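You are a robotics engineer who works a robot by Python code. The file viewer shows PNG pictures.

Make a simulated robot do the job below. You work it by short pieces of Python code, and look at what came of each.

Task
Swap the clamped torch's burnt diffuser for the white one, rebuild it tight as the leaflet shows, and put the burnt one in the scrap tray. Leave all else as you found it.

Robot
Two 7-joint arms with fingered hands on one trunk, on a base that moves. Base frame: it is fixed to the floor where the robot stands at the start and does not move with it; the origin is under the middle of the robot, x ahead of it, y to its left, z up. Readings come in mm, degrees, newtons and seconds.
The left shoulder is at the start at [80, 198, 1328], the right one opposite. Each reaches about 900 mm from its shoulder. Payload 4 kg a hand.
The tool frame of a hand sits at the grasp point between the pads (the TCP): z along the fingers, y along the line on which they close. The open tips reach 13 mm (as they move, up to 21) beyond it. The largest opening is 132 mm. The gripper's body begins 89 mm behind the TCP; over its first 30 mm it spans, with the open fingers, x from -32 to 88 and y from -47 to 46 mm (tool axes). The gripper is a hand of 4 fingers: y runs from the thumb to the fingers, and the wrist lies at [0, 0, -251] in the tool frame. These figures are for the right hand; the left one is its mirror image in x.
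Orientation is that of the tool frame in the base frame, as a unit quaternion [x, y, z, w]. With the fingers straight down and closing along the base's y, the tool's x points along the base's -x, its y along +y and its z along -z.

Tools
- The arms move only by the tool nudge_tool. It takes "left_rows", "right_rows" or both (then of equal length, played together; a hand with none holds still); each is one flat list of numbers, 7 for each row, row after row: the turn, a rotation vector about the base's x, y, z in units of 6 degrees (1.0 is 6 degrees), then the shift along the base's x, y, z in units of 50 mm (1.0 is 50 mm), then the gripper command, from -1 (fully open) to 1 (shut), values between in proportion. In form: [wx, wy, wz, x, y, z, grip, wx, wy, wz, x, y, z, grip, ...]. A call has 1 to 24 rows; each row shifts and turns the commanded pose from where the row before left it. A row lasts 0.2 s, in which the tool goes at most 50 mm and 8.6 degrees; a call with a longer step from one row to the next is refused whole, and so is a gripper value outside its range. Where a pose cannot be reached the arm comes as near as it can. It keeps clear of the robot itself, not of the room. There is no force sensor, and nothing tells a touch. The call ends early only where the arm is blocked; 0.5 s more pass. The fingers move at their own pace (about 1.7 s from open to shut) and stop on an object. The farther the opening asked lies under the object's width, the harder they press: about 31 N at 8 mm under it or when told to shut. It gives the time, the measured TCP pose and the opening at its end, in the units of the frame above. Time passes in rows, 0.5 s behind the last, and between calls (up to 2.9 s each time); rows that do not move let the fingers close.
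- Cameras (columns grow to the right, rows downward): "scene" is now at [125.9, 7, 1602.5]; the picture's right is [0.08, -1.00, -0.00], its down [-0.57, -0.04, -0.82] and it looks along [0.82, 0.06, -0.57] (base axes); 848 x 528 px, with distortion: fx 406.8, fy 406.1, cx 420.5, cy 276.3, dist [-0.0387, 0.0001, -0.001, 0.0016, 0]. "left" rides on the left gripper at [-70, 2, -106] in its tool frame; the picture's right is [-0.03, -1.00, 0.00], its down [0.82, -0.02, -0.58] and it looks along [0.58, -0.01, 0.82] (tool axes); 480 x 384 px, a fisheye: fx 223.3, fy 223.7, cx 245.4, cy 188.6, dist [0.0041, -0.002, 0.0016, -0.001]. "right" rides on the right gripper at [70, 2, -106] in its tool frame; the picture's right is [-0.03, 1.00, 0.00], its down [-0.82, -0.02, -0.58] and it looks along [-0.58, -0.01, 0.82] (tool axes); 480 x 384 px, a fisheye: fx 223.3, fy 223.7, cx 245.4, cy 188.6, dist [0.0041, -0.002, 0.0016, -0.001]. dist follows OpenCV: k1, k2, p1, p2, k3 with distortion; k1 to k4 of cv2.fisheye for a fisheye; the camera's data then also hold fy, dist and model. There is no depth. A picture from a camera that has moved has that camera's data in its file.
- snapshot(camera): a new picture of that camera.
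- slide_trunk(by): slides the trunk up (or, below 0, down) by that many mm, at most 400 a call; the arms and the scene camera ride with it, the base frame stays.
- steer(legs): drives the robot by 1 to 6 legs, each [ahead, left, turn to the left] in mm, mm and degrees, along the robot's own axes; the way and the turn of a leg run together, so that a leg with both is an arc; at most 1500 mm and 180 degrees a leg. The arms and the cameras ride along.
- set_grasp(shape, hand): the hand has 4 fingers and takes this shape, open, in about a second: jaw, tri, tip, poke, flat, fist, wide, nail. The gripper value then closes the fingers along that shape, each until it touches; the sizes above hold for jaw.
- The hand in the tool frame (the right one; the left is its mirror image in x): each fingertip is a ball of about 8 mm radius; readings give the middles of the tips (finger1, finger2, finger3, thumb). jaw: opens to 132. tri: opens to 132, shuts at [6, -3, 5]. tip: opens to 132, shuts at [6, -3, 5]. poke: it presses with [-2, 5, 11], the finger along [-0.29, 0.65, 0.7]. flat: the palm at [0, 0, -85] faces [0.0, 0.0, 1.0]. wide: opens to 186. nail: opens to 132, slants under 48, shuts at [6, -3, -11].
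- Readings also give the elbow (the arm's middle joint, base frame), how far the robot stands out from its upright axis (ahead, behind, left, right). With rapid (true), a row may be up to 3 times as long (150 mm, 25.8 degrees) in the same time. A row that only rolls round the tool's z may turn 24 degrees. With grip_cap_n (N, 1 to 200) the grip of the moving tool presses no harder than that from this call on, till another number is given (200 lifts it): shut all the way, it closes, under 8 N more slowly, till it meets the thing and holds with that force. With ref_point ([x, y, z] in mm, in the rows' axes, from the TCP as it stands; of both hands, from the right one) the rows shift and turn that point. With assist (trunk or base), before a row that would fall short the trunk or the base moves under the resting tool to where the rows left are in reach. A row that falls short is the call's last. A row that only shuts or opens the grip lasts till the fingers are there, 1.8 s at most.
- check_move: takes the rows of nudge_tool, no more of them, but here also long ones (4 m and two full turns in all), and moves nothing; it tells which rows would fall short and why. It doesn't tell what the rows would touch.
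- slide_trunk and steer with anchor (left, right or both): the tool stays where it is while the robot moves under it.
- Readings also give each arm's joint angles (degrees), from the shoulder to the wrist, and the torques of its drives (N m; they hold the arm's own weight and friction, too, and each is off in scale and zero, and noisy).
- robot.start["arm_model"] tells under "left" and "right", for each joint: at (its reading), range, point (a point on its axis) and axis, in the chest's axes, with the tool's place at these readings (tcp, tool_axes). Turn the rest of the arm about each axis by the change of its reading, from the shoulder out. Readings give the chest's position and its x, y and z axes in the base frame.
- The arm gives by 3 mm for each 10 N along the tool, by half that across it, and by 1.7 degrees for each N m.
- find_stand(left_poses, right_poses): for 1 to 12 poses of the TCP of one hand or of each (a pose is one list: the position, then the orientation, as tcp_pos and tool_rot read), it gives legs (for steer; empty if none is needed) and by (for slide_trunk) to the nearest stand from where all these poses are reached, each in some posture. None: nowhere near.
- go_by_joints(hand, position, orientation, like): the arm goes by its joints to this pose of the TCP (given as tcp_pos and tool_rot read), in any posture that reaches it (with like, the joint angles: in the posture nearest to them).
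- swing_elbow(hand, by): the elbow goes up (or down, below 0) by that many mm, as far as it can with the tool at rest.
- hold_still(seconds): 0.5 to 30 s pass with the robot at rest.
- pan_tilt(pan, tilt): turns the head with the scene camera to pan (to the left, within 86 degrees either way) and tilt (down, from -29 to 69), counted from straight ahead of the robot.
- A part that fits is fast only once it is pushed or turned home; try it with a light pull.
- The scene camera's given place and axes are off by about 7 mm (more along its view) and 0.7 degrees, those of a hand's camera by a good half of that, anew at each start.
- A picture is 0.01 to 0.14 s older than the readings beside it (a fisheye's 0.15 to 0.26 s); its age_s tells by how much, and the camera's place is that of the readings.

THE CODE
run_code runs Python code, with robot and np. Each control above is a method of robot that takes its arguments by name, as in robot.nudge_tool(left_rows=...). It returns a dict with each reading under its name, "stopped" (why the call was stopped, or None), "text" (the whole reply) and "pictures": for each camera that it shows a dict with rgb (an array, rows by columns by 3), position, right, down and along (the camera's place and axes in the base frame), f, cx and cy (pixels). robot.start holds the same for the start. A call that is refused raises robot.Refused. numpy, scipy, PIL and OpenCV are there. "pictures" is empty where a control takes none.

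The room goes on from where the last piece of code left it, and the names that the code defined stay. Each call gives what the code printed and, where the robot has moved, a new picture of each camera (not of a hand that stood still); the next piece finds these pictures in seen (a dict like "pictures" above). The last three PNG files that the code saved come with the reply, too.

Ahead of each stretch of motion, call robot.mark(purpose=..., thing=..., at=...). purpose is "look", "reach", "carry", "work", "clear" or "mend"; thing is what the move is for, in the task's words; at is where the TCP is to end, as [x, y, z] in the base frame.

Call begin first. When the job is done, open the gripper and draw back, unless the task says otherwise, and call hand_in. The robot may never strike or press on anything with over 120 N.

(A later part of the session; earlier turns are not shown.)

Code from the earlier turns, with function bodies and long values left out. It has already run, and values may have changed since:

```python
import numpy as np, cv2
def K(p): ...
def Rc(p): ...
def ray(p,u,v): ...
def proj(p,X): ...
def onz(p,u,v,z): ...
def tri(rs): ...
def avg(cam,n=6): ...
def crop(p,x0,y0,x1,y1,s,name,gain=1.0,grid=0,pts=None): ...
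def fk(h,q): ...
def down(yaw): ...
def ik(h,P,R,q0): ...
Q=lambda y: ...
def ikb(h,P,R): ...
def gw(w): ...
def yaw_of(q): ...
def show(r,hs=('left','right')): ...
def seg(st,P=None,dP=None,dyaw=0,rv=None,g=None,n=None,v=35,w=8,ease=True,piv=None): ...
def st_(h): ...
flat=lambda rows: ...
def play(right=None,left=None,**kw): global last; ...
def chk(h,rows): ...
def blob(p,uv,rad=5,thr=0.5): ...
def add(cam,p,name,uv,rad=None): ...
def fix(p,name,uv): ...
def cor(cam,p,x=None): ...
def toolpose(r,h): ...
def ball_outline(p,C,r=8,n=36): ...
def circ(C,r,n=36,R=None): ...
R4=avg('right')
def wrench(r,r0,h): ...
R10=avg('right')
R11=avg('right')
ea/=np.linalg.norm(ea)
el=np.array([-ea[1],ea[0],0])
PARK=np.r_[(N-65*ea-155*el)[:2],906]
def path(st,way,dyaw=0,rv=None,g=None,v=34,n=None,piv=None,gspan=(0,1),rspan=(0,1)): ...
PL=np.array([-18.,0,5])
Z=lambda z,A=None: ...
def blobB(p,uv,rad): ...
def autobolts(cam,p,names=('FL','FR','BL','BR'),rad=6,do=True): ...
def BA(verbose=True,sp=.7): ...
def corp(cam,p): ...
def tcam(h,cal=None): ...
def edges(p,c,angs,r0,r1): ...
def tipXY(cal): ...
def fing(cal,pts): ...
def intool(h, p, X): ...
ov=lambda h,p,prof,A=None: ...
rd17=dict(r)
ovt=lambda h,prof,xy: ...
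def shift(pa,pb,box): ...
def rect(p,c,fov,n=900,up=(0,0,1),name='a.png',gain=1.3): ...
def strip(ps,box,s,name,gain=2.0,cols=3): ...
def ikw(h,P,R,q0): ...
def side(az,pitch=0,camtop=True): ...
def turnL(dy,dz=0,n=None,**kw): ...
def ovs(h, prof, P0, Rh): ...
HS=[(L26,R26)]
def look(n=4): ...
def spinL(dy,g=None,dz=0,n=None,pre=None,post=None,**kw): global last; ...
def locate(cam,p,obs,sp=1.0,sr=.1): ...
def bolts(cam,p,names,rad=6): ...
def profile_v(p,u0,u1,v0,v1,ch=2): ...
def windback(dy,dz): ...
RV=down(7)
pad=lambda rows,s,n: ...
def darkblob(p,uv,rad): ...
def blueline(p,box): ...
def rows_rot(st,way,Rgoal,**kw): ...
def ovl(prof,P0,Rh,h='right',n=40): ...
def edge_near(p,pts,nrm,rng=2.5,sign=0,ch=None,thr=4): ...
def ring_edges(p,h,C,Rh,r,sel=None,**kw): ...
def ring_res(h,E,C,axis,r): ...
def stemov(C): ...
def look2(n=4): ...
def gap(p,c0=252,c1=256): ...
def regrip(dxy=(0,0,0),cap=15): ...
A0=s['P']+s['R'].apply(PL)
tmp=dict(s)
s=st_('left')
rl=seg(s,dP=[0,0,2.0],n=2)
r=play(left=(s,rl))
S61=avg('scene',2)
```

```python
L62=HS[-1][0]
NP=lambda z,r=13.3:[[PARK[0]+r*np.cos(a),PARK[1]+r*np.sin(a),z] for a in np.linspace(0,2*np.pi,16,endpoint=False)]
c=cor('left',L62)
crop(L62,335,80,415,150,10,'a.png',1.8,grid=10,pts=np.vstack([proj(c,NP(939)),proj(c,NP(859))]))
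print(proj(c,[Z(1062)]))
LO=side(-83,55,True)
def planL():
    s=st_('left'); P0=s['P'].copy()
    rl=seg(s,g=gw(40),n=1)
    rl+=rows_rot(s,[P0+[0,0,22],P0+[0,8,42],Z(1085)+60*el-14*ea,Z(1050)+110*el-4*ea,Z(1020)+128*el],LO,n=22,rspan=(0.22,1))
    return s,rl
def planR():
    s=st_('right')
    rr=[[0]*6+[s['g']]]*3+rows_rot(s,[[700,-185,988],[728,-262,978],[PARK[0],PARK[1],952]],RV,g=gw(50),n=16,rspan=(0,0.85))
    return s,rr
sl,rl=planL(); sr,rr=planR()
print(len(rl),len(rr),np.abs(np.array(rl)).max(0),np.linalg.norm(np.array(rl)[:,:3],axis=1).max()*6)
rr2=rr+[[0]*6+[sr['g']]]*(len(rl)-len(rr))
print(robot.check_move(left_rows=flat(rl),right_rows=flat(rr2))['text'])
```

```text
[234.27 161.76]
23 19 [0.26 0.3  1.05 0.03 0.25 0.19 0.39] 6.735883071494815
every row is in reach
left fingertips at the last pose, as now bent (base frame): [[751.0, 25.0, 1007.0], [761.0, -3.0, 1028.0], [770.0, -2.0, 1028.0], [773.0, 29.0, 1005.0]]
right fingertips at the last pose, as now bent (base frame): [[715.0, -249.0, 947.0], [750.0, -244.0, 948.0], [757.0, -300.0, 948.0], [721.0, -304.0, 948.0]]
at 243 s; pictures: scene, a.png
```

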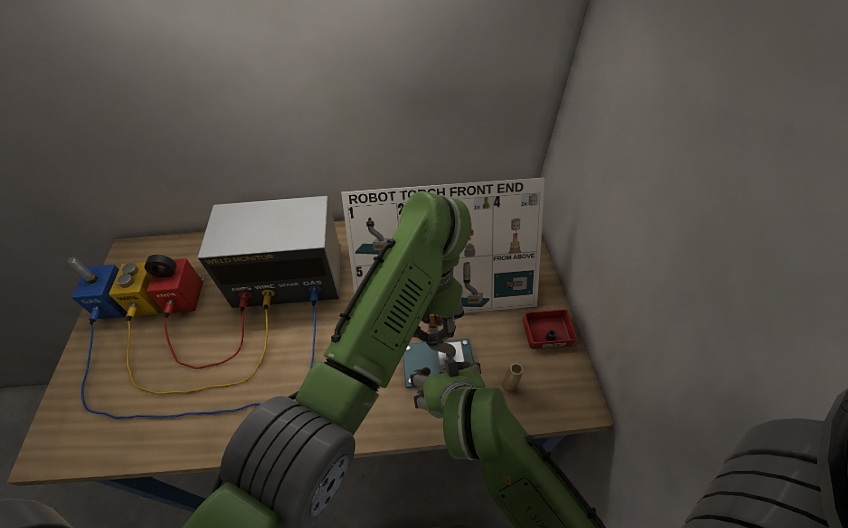

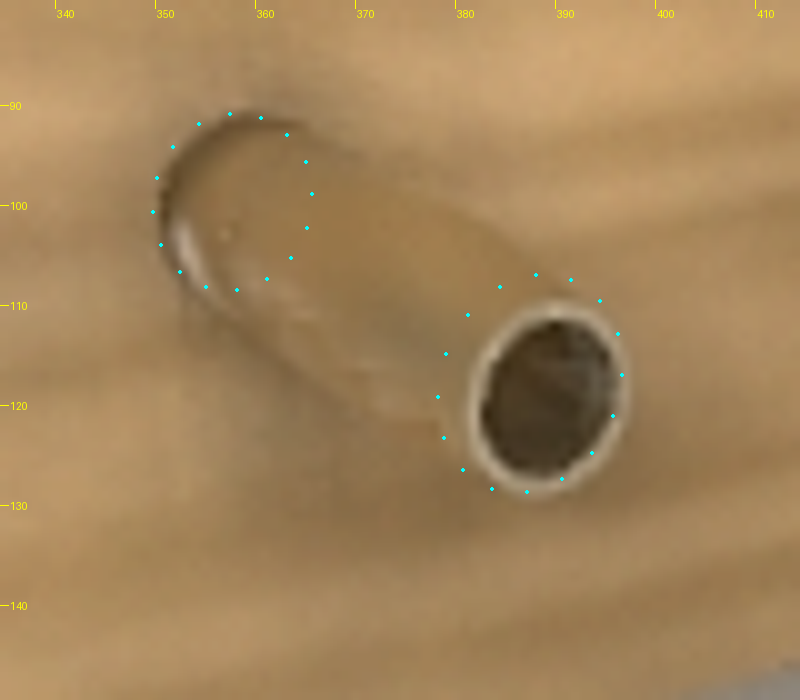

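```python
sl,rl=planL(); sr,rr=planR()
robot.mark(purpose='reach',thing='nozzle',at=list(sr['P']))
r=play(left=(sl,rl),right=(sr,rr))
L63=avg('left',4); R63=avg('right',4)
c=cor('right',R63)
crop(R63,190,100,300,220,7,'a.png',1.8,grid=10,pts=np.vstack([proj(c,NP(939,11.7)),proj(c,NP(859))]))
crop(L63,200,160,290,310,6,'b.png',1.8,grid=10,pts=proj(cor('left',L63),[Z(z) for z in (984.5,996.5,1007.5,1030,1062)]))
```

```text
right t 249.8 pos [734.7, -274.7, 953.8] cmd [ 736.1 -273.8  952. ] yaw 7.1 z [  0.01  -0.11 -57.3 ] w 49.2
   tips [[18.5, 31.6, 5.2], [-18.2, 32.3, 4.5], [-18.2, -32.9, 4.7], [17.7, -32.8, 6.1]] 
   q [3.0, -19.1, 40.0, 91.1, 121.2, 146.2, 28.1] tau [-0.7, 6.48, 13.77, 6.78, -0.04, 0.11, -0.03]
left t 249.8 pos [764.8, 15.4, 1020.6] cmd [ 764.8   14.5 1020. ] yaw 97.5 z [  4.04 -32.5  -47.02] w 39.9
   tips [[-17.7, 28.5, 4.9], [18.0, 28.2, 5.2], [17.2, -26.7, 5.0], [-19.5, -28.4, 5.5]] 
   q [2.1, -11.1, 49.3, 72.7, 164.0, 138.6, -42.0] tau [0.98, 9.97, 11.16, 6.41, 0.44, 0.43, 0.02]
at 250 s; pictures: scene, right, left, a.png, b.png
```

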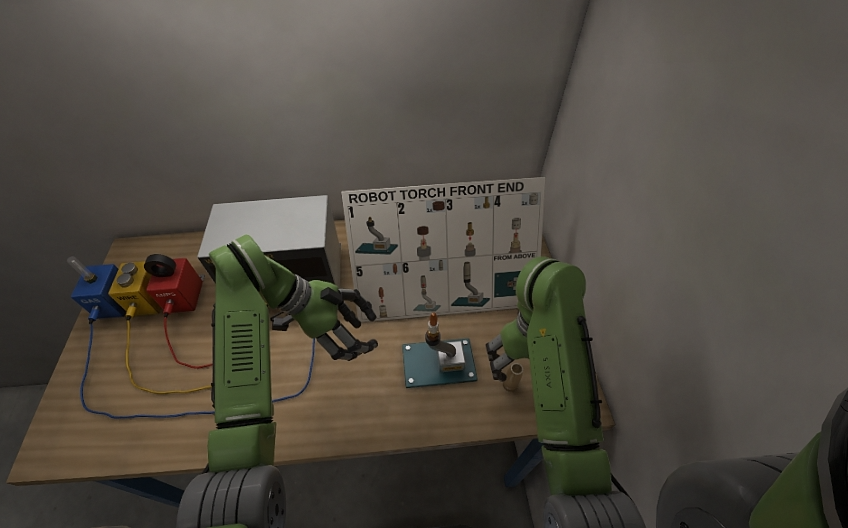

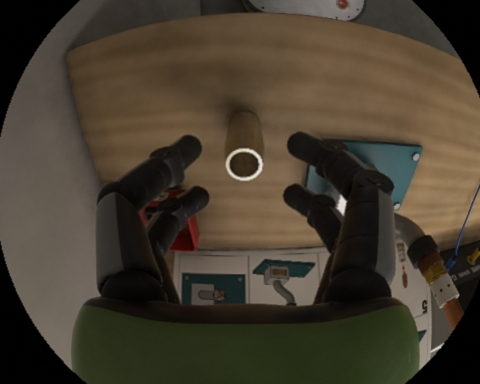

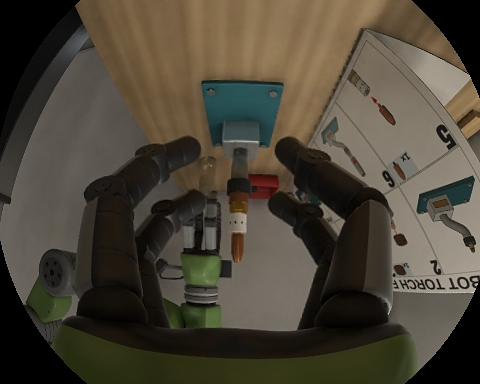

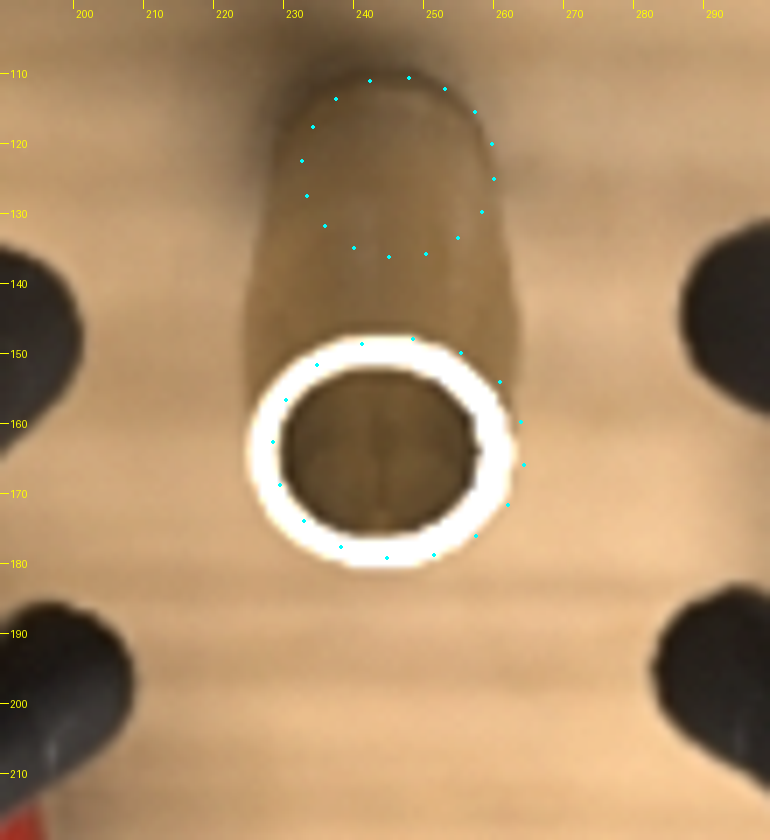

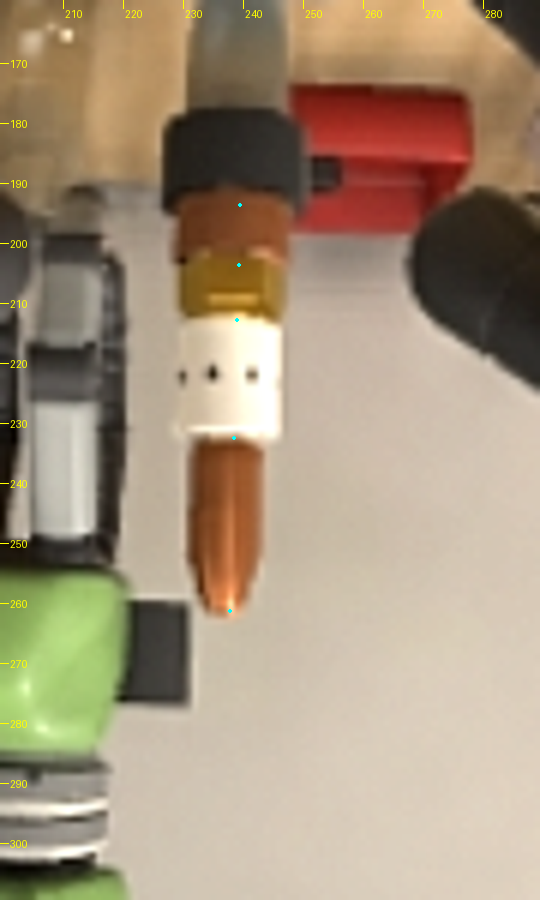

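```python
tc=tcam('right')
def ring(p,thr=None,box=(200,120,290,270)):
    a=p['rgb'][box[1]:box[3],box[0]:box[2]].astype(float); b=a[...,2]
    m=(b>(thr or 0.5*(np.percentile(b,99.5)+np.median(b)))).astype(np.uint8)
    cs,hi=cv2.findContours(m,cv2.RETR_CCOMP,cv2.CHAIN_APPROX_NONE)
    out=[]
    for c_ in sorted(cs,key=cv2.contourArea,reverse=True)[:2]:
        if len(c_)>=5:
            (x,y),(w,h),an=cv2.fitEllipse(c_); out.append((x+box[0],y+box[1],w,h))
    return np.round(out,1)
print(ring(R63))
for z in (12,13,14,15,16): print(z,onz(tc,243.9,164.1,z), onz(tc,224.6,164.1,z), onz(tc,263.2,164.1,z))
for z in (93,94,95): print(onz(tc,244.2,109.3,z))
for nm in ['R3','R4','R9']:
    print(nm,ring(globals()[nm],box=(200,170,290,260)))
for z in (-36,-34,-32,-30): print(z,onz(tc,243.6,214,z),proj(tc,[[0,0,z]]))
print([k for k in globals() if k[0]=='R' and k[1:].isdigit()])
```

```text
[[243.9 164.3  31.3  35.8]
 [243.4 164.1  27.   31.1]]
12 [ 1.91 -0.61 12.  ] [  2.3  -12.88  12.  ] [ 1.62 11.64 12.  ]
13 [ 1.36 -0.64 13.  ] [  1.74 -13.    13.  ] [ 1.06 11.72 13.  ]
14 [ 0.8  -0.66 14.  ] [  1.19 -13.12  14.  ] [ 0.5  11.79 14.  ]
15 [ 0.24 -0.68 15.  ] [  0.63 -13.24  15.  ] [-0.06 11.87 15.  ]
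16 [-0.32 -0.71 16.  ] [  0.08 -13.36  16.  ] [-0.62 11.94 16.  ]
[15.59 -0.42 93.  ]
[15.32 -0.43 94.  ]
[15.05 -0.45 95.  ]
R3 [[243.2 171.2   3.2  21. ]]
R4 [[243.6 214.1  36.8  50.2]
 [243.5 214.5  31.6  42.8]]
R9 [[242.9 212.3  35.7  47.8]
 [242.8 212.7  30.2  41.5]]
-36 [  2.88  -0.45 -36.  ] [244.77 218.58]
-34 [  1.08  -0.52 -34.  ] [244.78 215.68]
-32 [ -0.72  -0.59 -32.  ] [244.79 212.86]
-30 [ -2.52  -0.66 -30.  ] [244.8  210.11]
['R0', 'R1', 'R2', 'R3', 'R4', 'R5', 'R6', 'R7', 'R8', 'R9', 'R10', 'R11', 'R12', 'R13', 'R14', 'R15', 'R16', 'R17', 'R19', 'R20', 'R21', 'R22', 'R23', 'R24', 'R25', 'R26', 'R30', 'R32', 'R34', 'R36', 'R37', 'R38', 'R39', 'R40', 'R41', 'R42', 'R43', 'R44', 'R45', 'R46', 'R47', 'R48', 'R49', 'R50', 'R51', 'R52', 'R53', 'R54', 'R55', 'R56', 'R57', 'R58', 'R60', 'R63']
at 250 s; pictures: none, as the robot has not moved
```

```python
s=st_('right'); d=RV.apply([0.7,-0.5,0]); G=np.array([PARK[0]+d[0],PARK[1]+d[1],904.0])
robot.mark(purpose='reach',thing='nozzle',at=list(G))
rr=seg(s,P=G,g=gw(38),n=6)
r=play(right=(s,rr),grip_cap_n=8)
R64=avg('right',3); print(ring(R64,box=(200,170,290,260)))
crop(R64,170,110,320,260,6,'a.png',1.8,grid=10,pts=proj(tc,[[0,0,-33],[0,0,47]]))
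```

```text
right t 251.3 pos [735.8, -274.7, 905.8] cmd [ 735.4 -274.4  904. ] yaw 7.1 z [ -0.11  -0.12 -57.3 ] w 37.2
   tips [[17.5, 26.8, 6.0], [-17.2, 26.4, 5.1], [-17.8, -26.0, 5.5], [17.8, -27.2, 5.2]] 
   q [3.1, -15.6, 29.7, 91.2, 130.7, 133.4, 37.4] tau [-0.3, 6.89, 12.81, 6.92, 0.08, 0.04, 0.02]
[[243.5 210.3  33.4  45.2]]
at 251 s; pictures: scene, right, a.png
```

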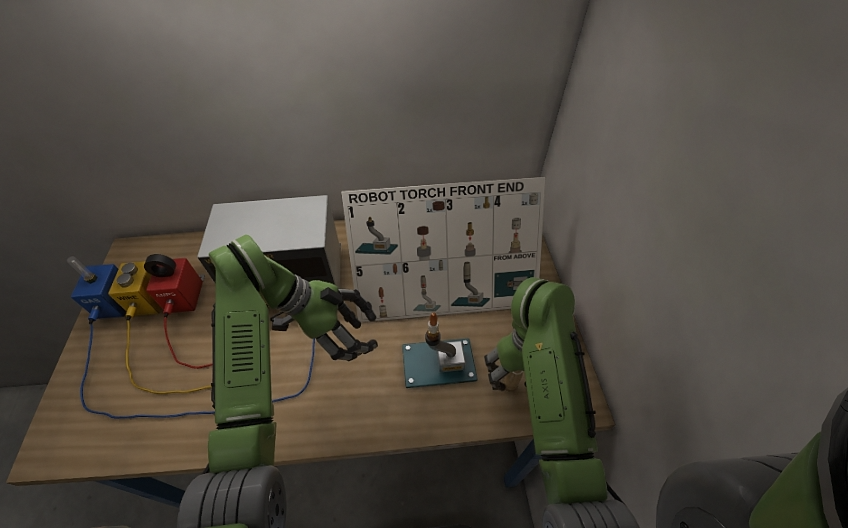

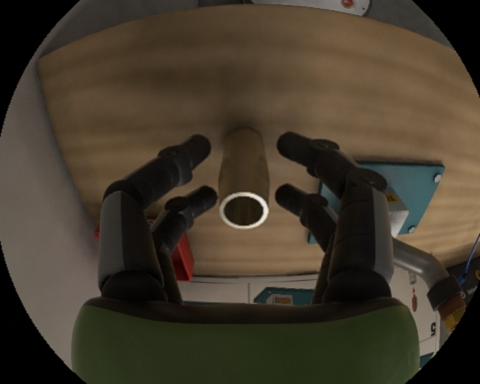

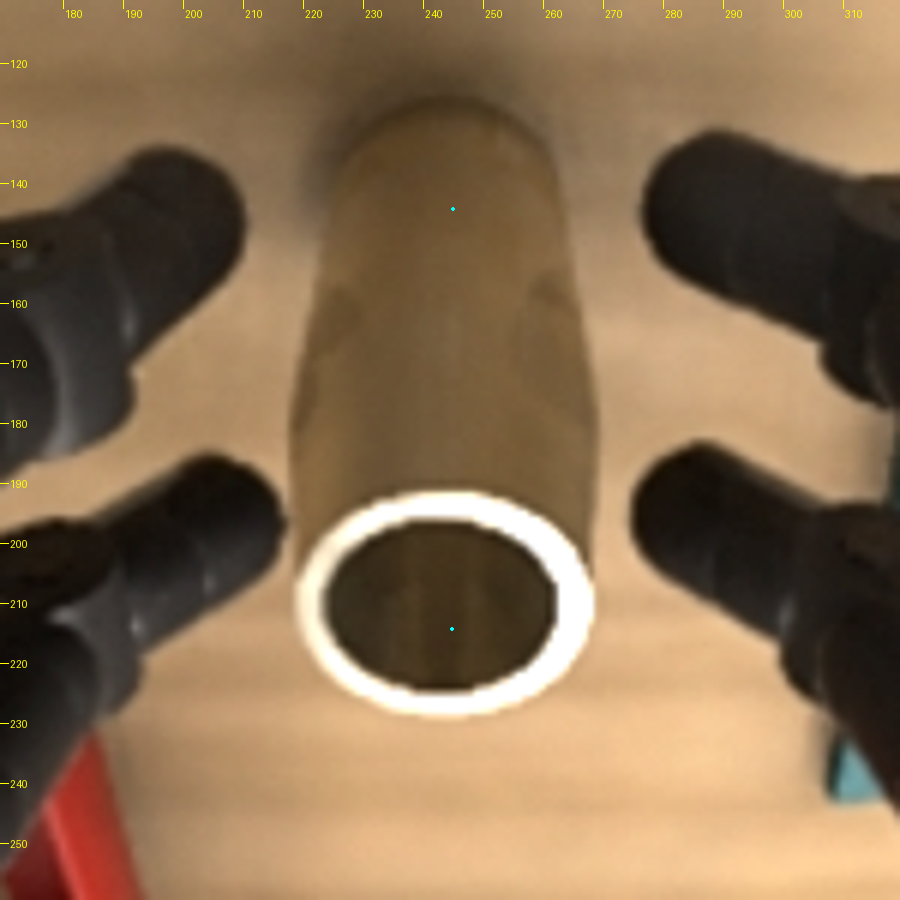

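```python
for z in (-34,-33,-32,-31): print(z,onz(tc,243.5,191.5,z),onz(tc,243.5,228.7,z), onz(tc,218.7,210,z), onz(tc,268.4,210,z))
for z in (46,47,48): print(onz(tc,243.5,125.8,z))
crop(R4,170,110,320,260,6,'a.png',1.8,grid=10)
crop(R10,170,110,320,260,6,'b.png',1.8,grid=10)
crop(R11,170,110,320,260,6,'c.png',1.8,grid=10)
```

```text
-34 [ 14.1   -0.15 -34.  ] [ -8.76  -0.89 -34.  ] [  3.8  -11.97 -34.  ] [  3.2   11.02 -34.  ]
-33 [ 13.37  -0.18 -33.  ] [ -9.78  -0.93 -33.  ] [  2.94 -12.15 -33.  ] [  2.33  11.13 -33.  ]
-32 [ 12.63  -0.21 -32.  ] [-10.81  -0.97 -32.  ] [  2.08 -12.34 -32.  ] [  1.46  11.25 -32.  ]
-31 [ 11.9   -0.24 -31.  ] [-11.83  -1.01 -31.  ] [  1.21 -12.52 -31.  ] [  0.59  11.36 -31.  ]
[15.57 -0.7  46.  ]
[15.22 -0.72 47.  ]
[14.87 -0.74 48.  ]
at 251 s; pictures: a.png, b.png, c.png
```

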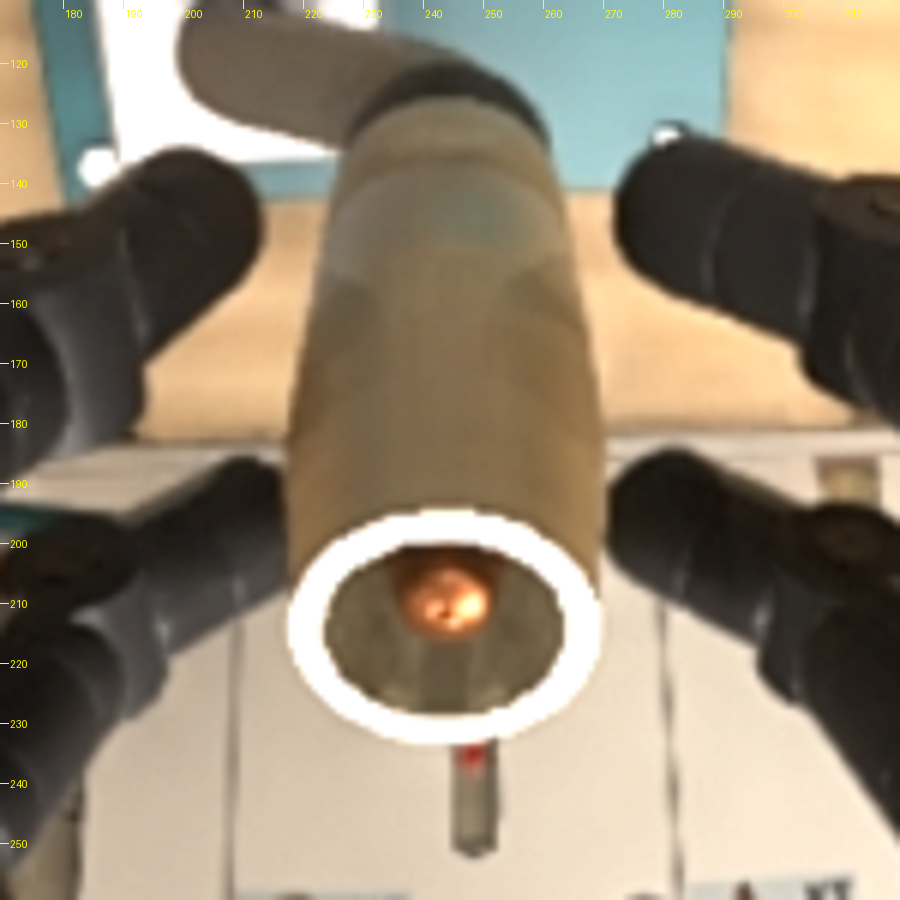

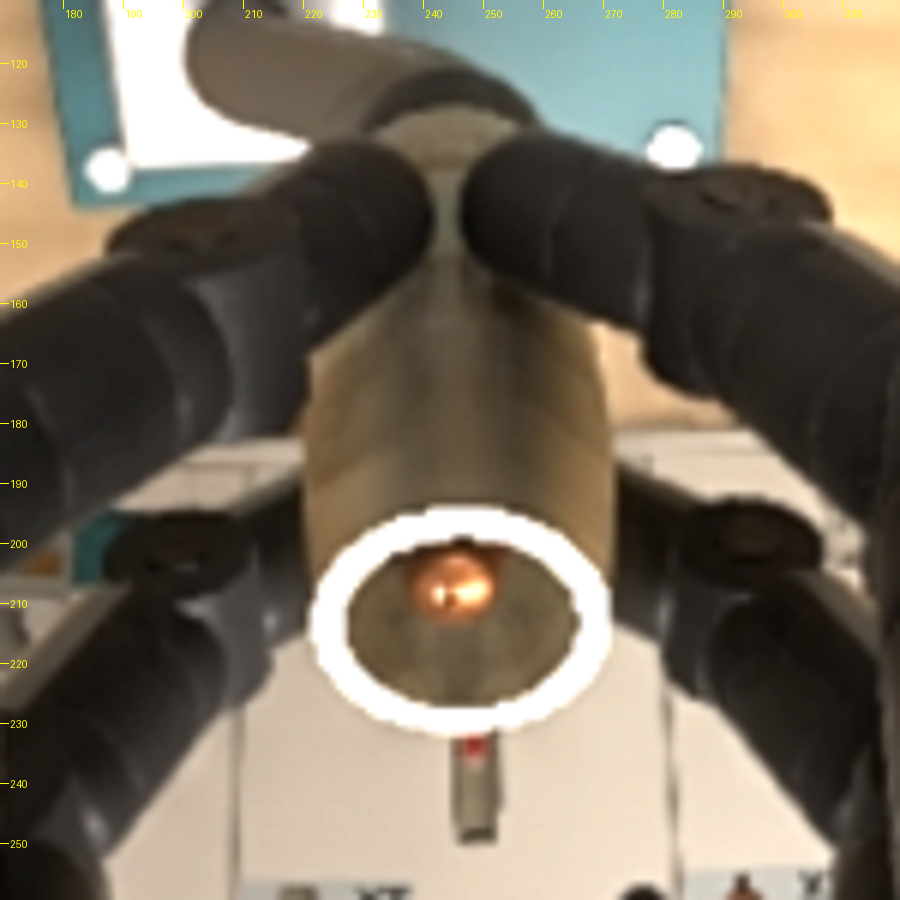

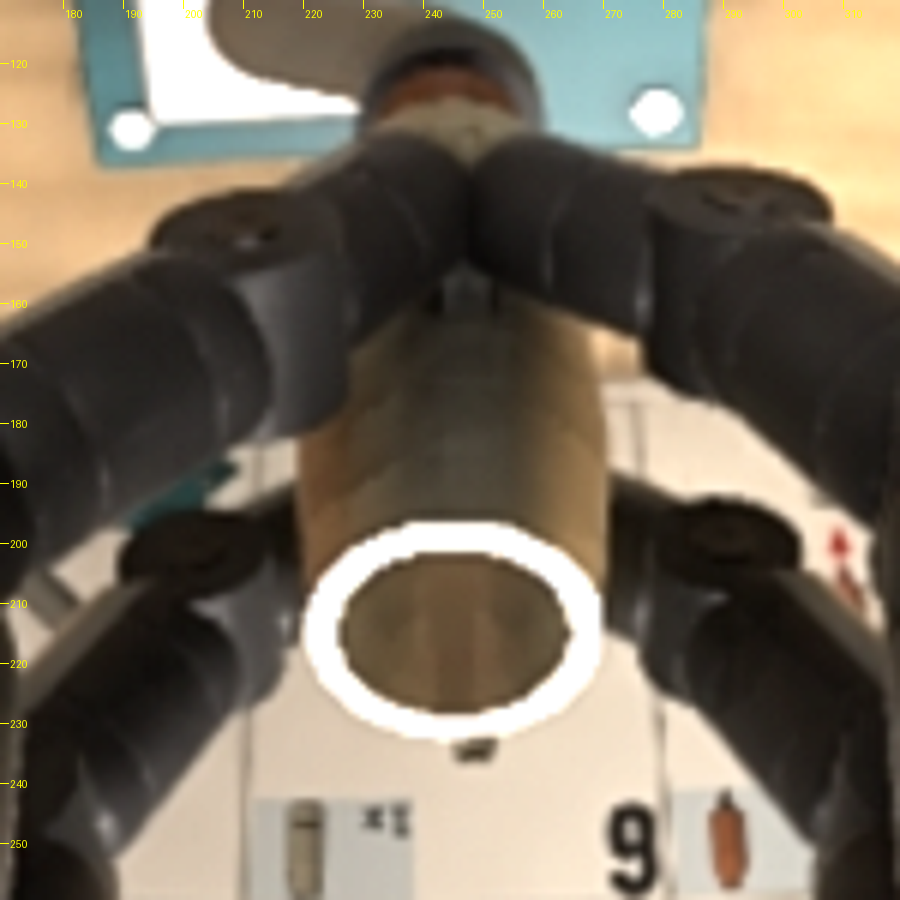

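```python
s=st_('right'); d=RV.apply([1.5,-0.9,0])
robot.mark(purpose='reach',thing='nozzle',at=list(s['P']+d))
rr=seg(s,dP=d,g=gw(24),n=2)+seg(s,g=1,n=1)+seg(s,n=4)
r=play(right=(s,rr),grip_cap_n=8)
R65=avg('right',3); L65=avg('left',3)
crop(R65,170,110,320,260,6,'a.png',1.8,grid=10,pts=proj(tc,[[0,0,-33],[0,0,47]]))
crop(L65,180,145,240,215,10,'b.png',1.8,grid=10)
rdN=r
```

```text
right t 254.3 pos [734.1, -276.8, 905.2] cmd [ 734.1 -275.4  904. ] yaw 7.1 z [  0.01  -0.11 -57.3 ] w 1.0
   tips [[17.7, 6.9, 5.1], [-18.0, 9.9, 3.6], [-18.5, -10.7, 4.8], [18.7, -6.8, 4.6]] 
   q [3.2, -16.0, 29.8, 91.6, 130.7, 133.3, 37.4] tau [-0.92, 7.27, 13.27, 6.89, 0.02, 0.07, 0.0]
at 254 s; pictures: scene, right, a.png, b.png
```

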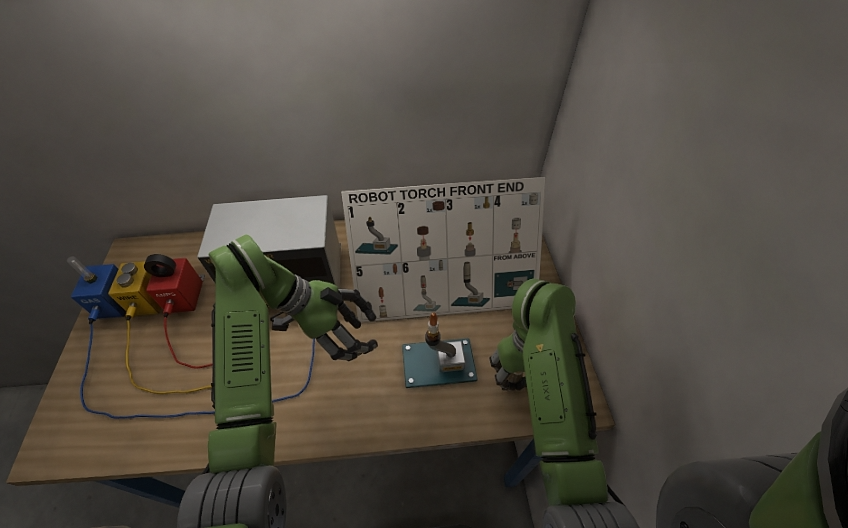

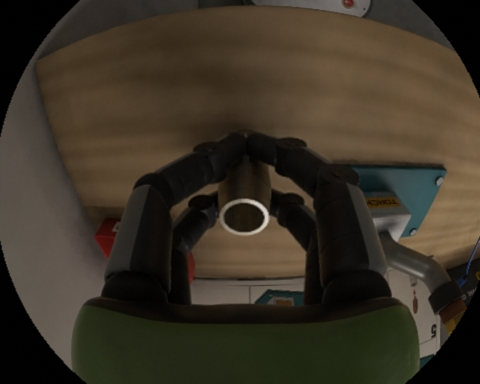

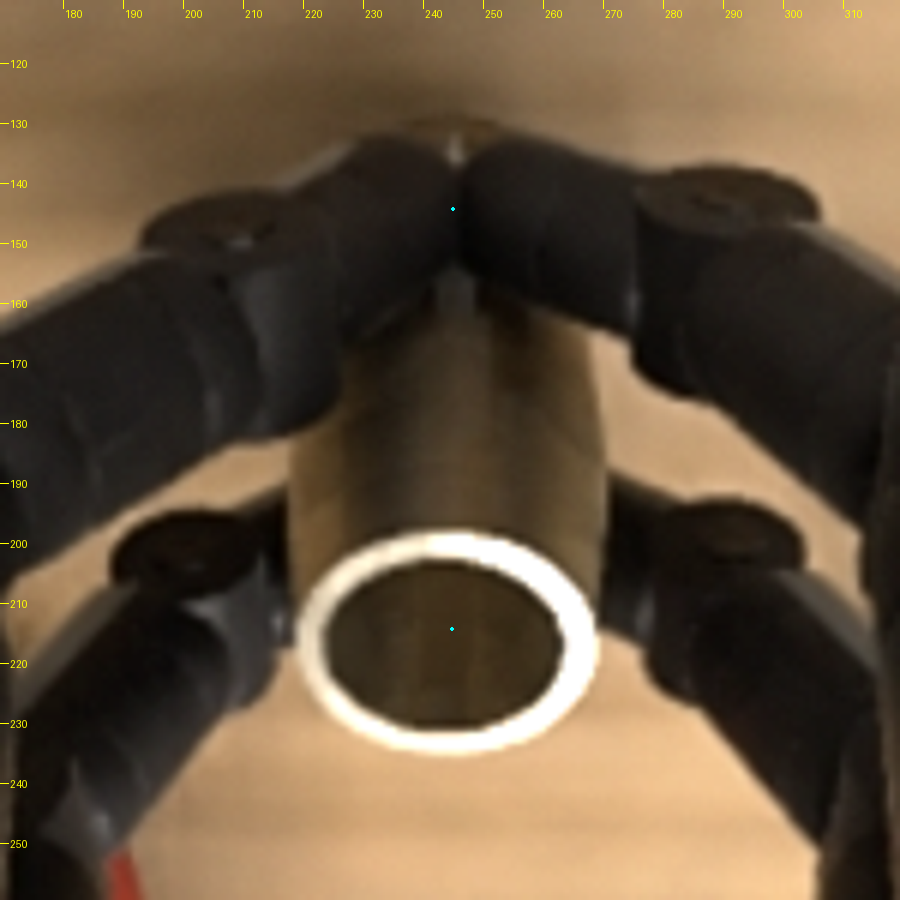

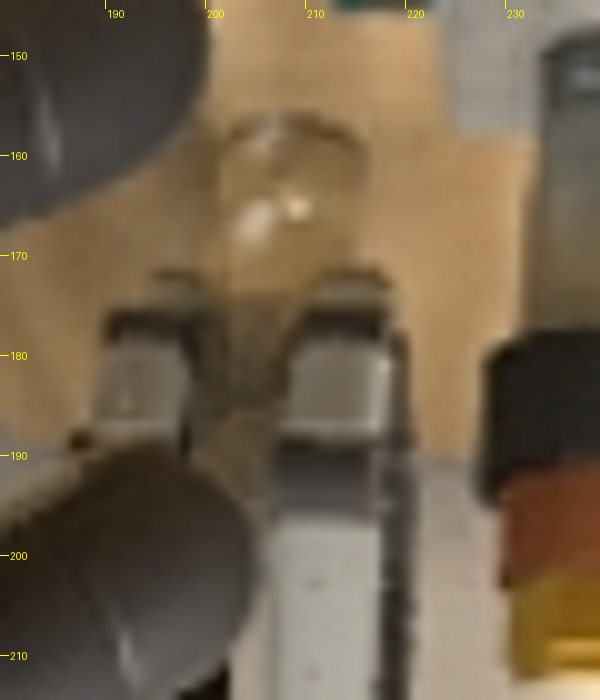

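```python
s=st_('right'); rr=seg(s,dP=[0,0,16],n=3)
robot.mark(purpose='carry',thing='nozzle',at=list(s['P']))
r=play(right=(s,rr),grip_cap_n=5)
R66=avg('right',3); L66=avg('left',3)
strip([R65,R66],(195,115,295,245),6,'a.png',1.8,2)
strip([L65,L66],(180,145,240,215),10,'b.png',1.8,2)
print(wrench(r,rdN,'right'))
```

```text
right t 255.3 pos [732.5, -275.2, 920.7] cmd [ 734.1 -275.4  920. ] yaw 7.1 z [  0.01  -0.11 -57.3 ] w 2.1
   tips [[17.7, 6.9, 5.1], [-18.4, 9.6, 5.4], [-18.5, -10.7, 4.8], [18.7, -6.1, 3.8]] 
   q [3.2, -17.1, 32.8, 92.1, 127.6, 137.8, 34.3] tau [-0.57, 7.74, 13.61, 6.76, -0.07, 0.15, -0.07]
(array([ 0.1 , -0.82,  0.93]), array([0.08, 0.33, 0.06]))
at 255 s; pictures: scene, right, a.png, b.png
```

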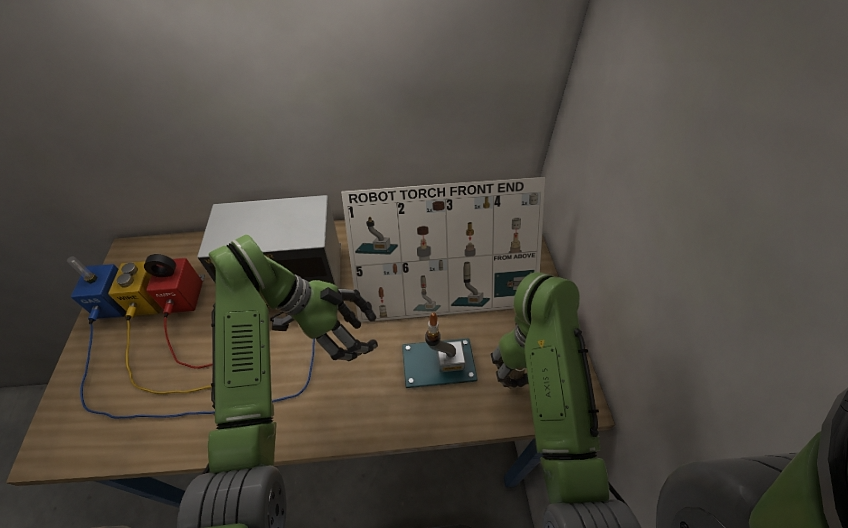

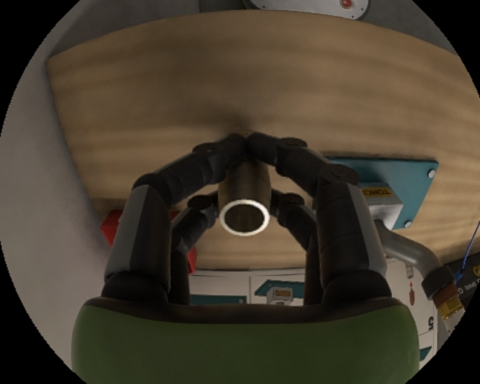

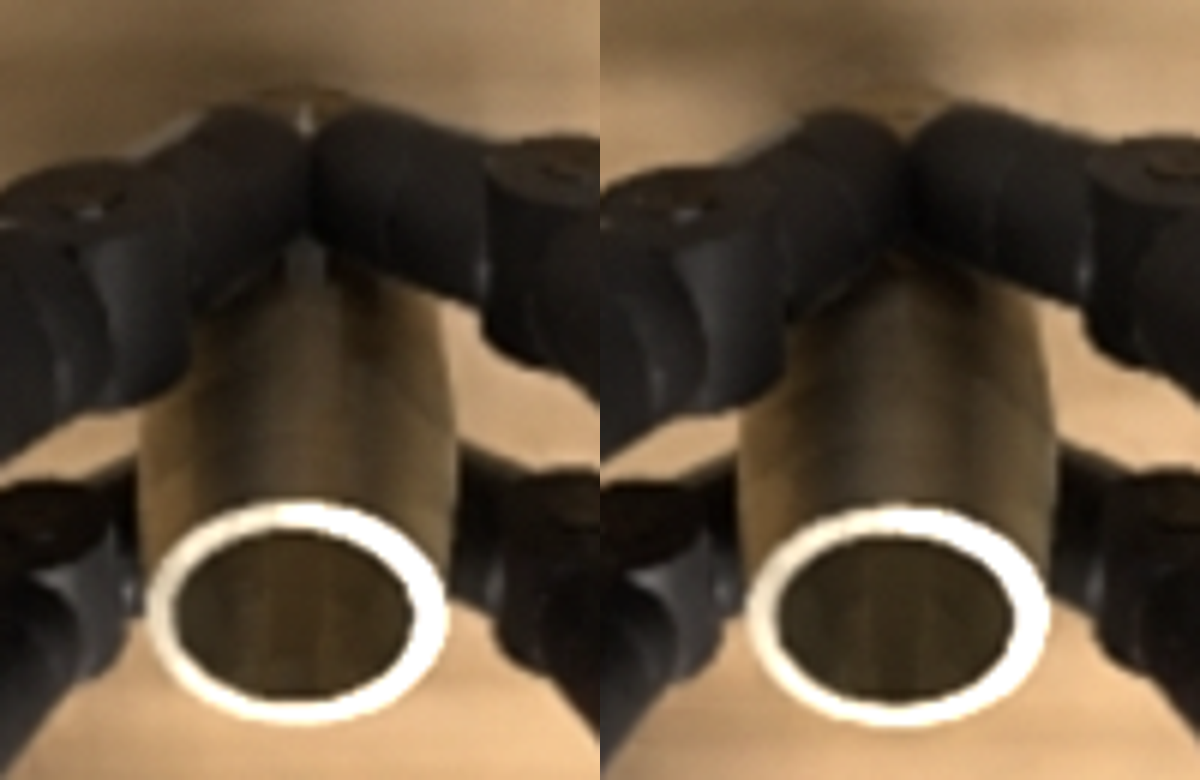

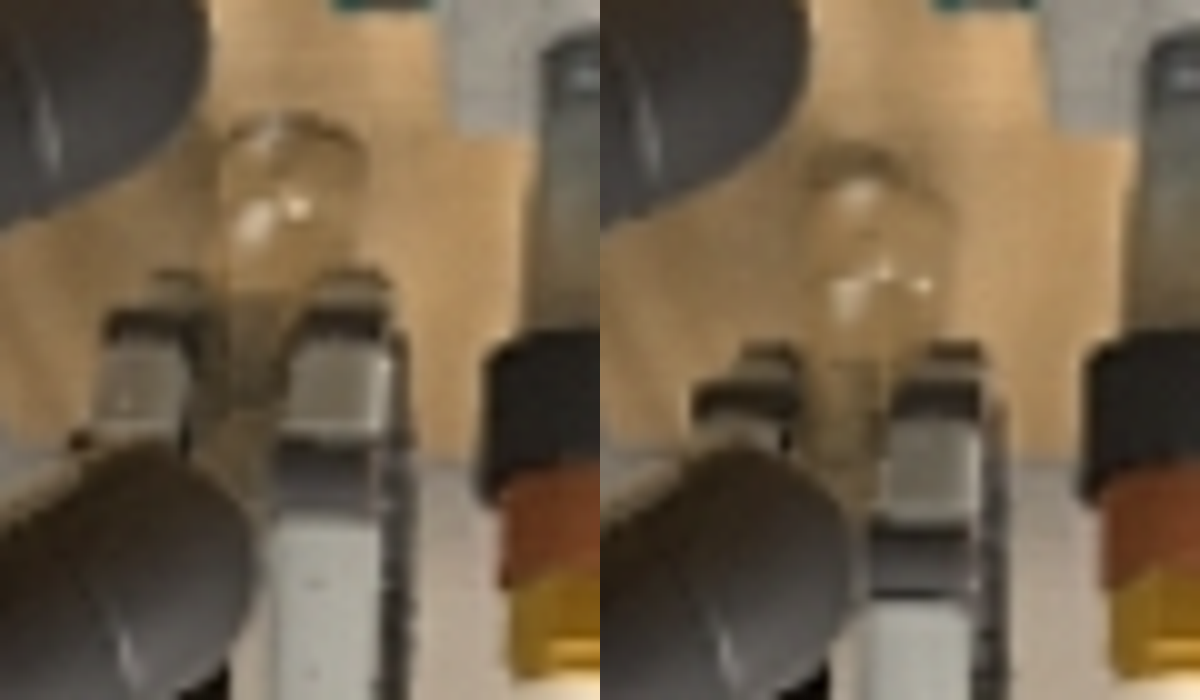

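```python
s=st_('right'); rr=path(s,[[742,-268,965],[772,-222,1050],[784,-155,1114],[779.8,-112.4,1117]],n=18)
ck=robot.check_move(right_rows=flat(rr)); print(ck['text'])
if 'every row is in reach' in ck['text']:
    robot.mark(purpose='carry',thing='nozzle',at=list(s['P']))
    r=play(right=(s,rr),grip_cap_n=5)
    R67=avg('right',4); L67=avg('left',4)
    crop(R67,195,85,295,245,6,'a.png',1.8,grid=10)
    crop(L67,205,180,275,320,7,'b.png',1.8,grid=10)
```

```text
every row is in reach
right fingertips at the last pose, as now bent (base frame): [[761.0, -108.0, 1114.0], [796.0, -101.0, 1114.0], [799.0, -121.0, 1114.0], [762.0, -121.0, 1115.0]]
right t 259.9 pos [779.9, -113.1, 1118.3] cmd [ 779.8 -112.4 1117. ] yaw 7.1 z [ -0.13   0.22 -57.3 ] w 2.7
   tips [[17.7, 6.9, 5.1], [-17.9, 10.7, 3.7], [-18.5, -10.7, 4.8], [18.7, -6.1, 3.8]] 
   q [-19.0, -12.8, 86.8, 44.4, 105.0, 165.0, 33.7] tau [-0.41, 10.62, 17.89, 6.64, 0.09, 0.04, -0.07]
at 260 s; pictures: scene, right, a.png, b.png
```

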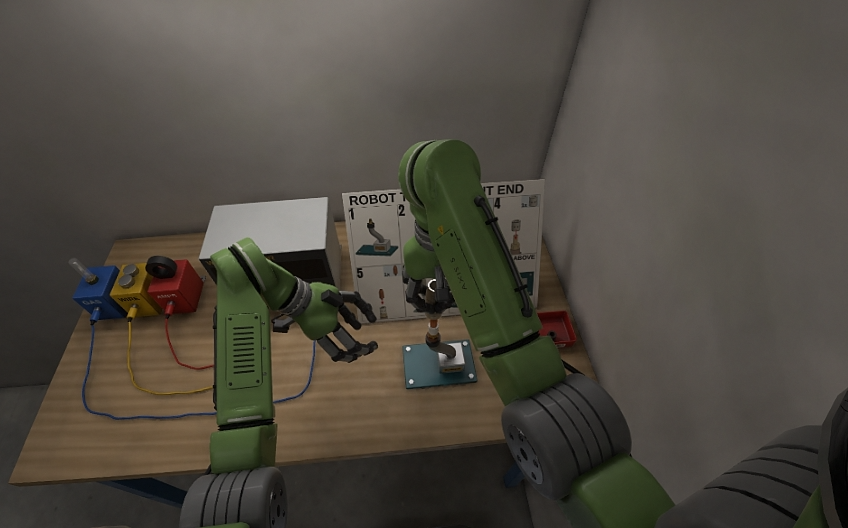

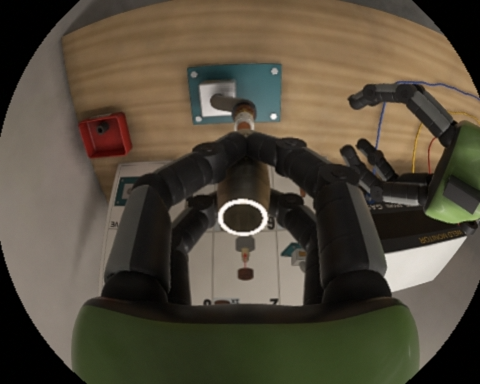

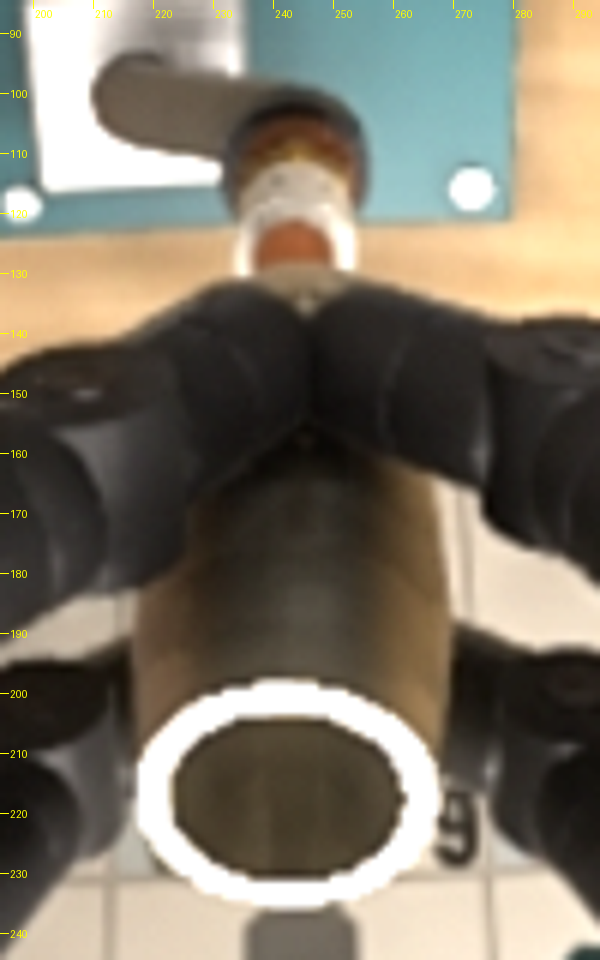

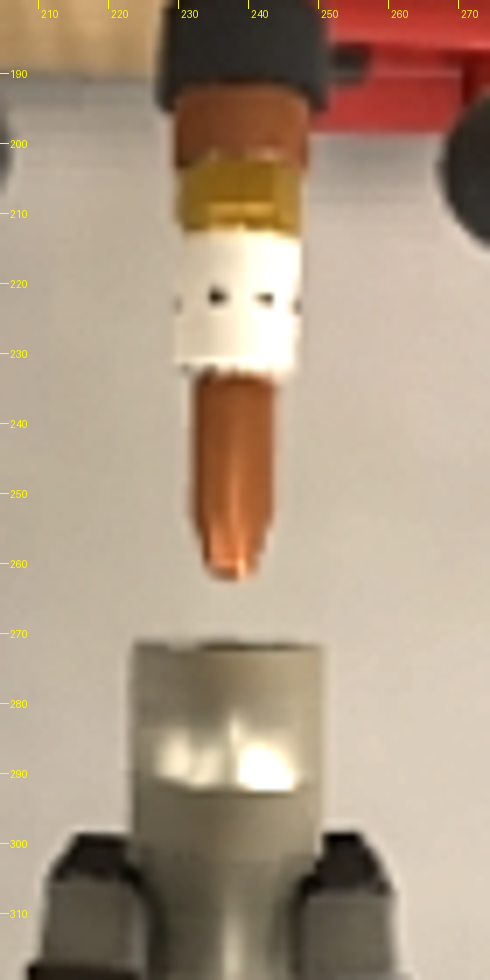

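```python
s=st_('right'); rr=seg(s,dP=RV.apply([0,-0.3,0])+[0,0,-36],n=6)
robot.mark(purpose='carry',thing='nozzle',at=list(s['P']))
r=play(right=(s,rr),grip_cap_n=5); rdM=r
NS=[(L67,R67)]
def look3(n=4):
    NS.append((avg('left',n),avg('right',n)))
    strip([h[0] for h in NS[-3:]],(212,178,264,290),8,'a.png',1.8,3)
    strip([h[1] for h in NS[-3:]],(212,98,278,240),6,'b.png',1.8,3)
look3()
```

```text
right t 261.6 pos [779.4, -114.2, 1083.0] cmd [ 779.8 -112.7 1081. ] yaw 7.1 z [ -0.13   0.22 -57.3 ] w 2.5
   tips [[17.7, 6.9, 5.1], [-17.9, 10.7, 3.7], [-18.5, -10.7, 4.8], [18.7, -6.1, 3.8]] 
   q [-18.9, -14.2, 81.2, 48.3, 114.9, 154.2, 43.5] tau [-1.27, 10.22, 18.31, 6.97, -0.02, 0.11, 0.01]
at 262 s; pictures: scene, right, a.png, b.png
```

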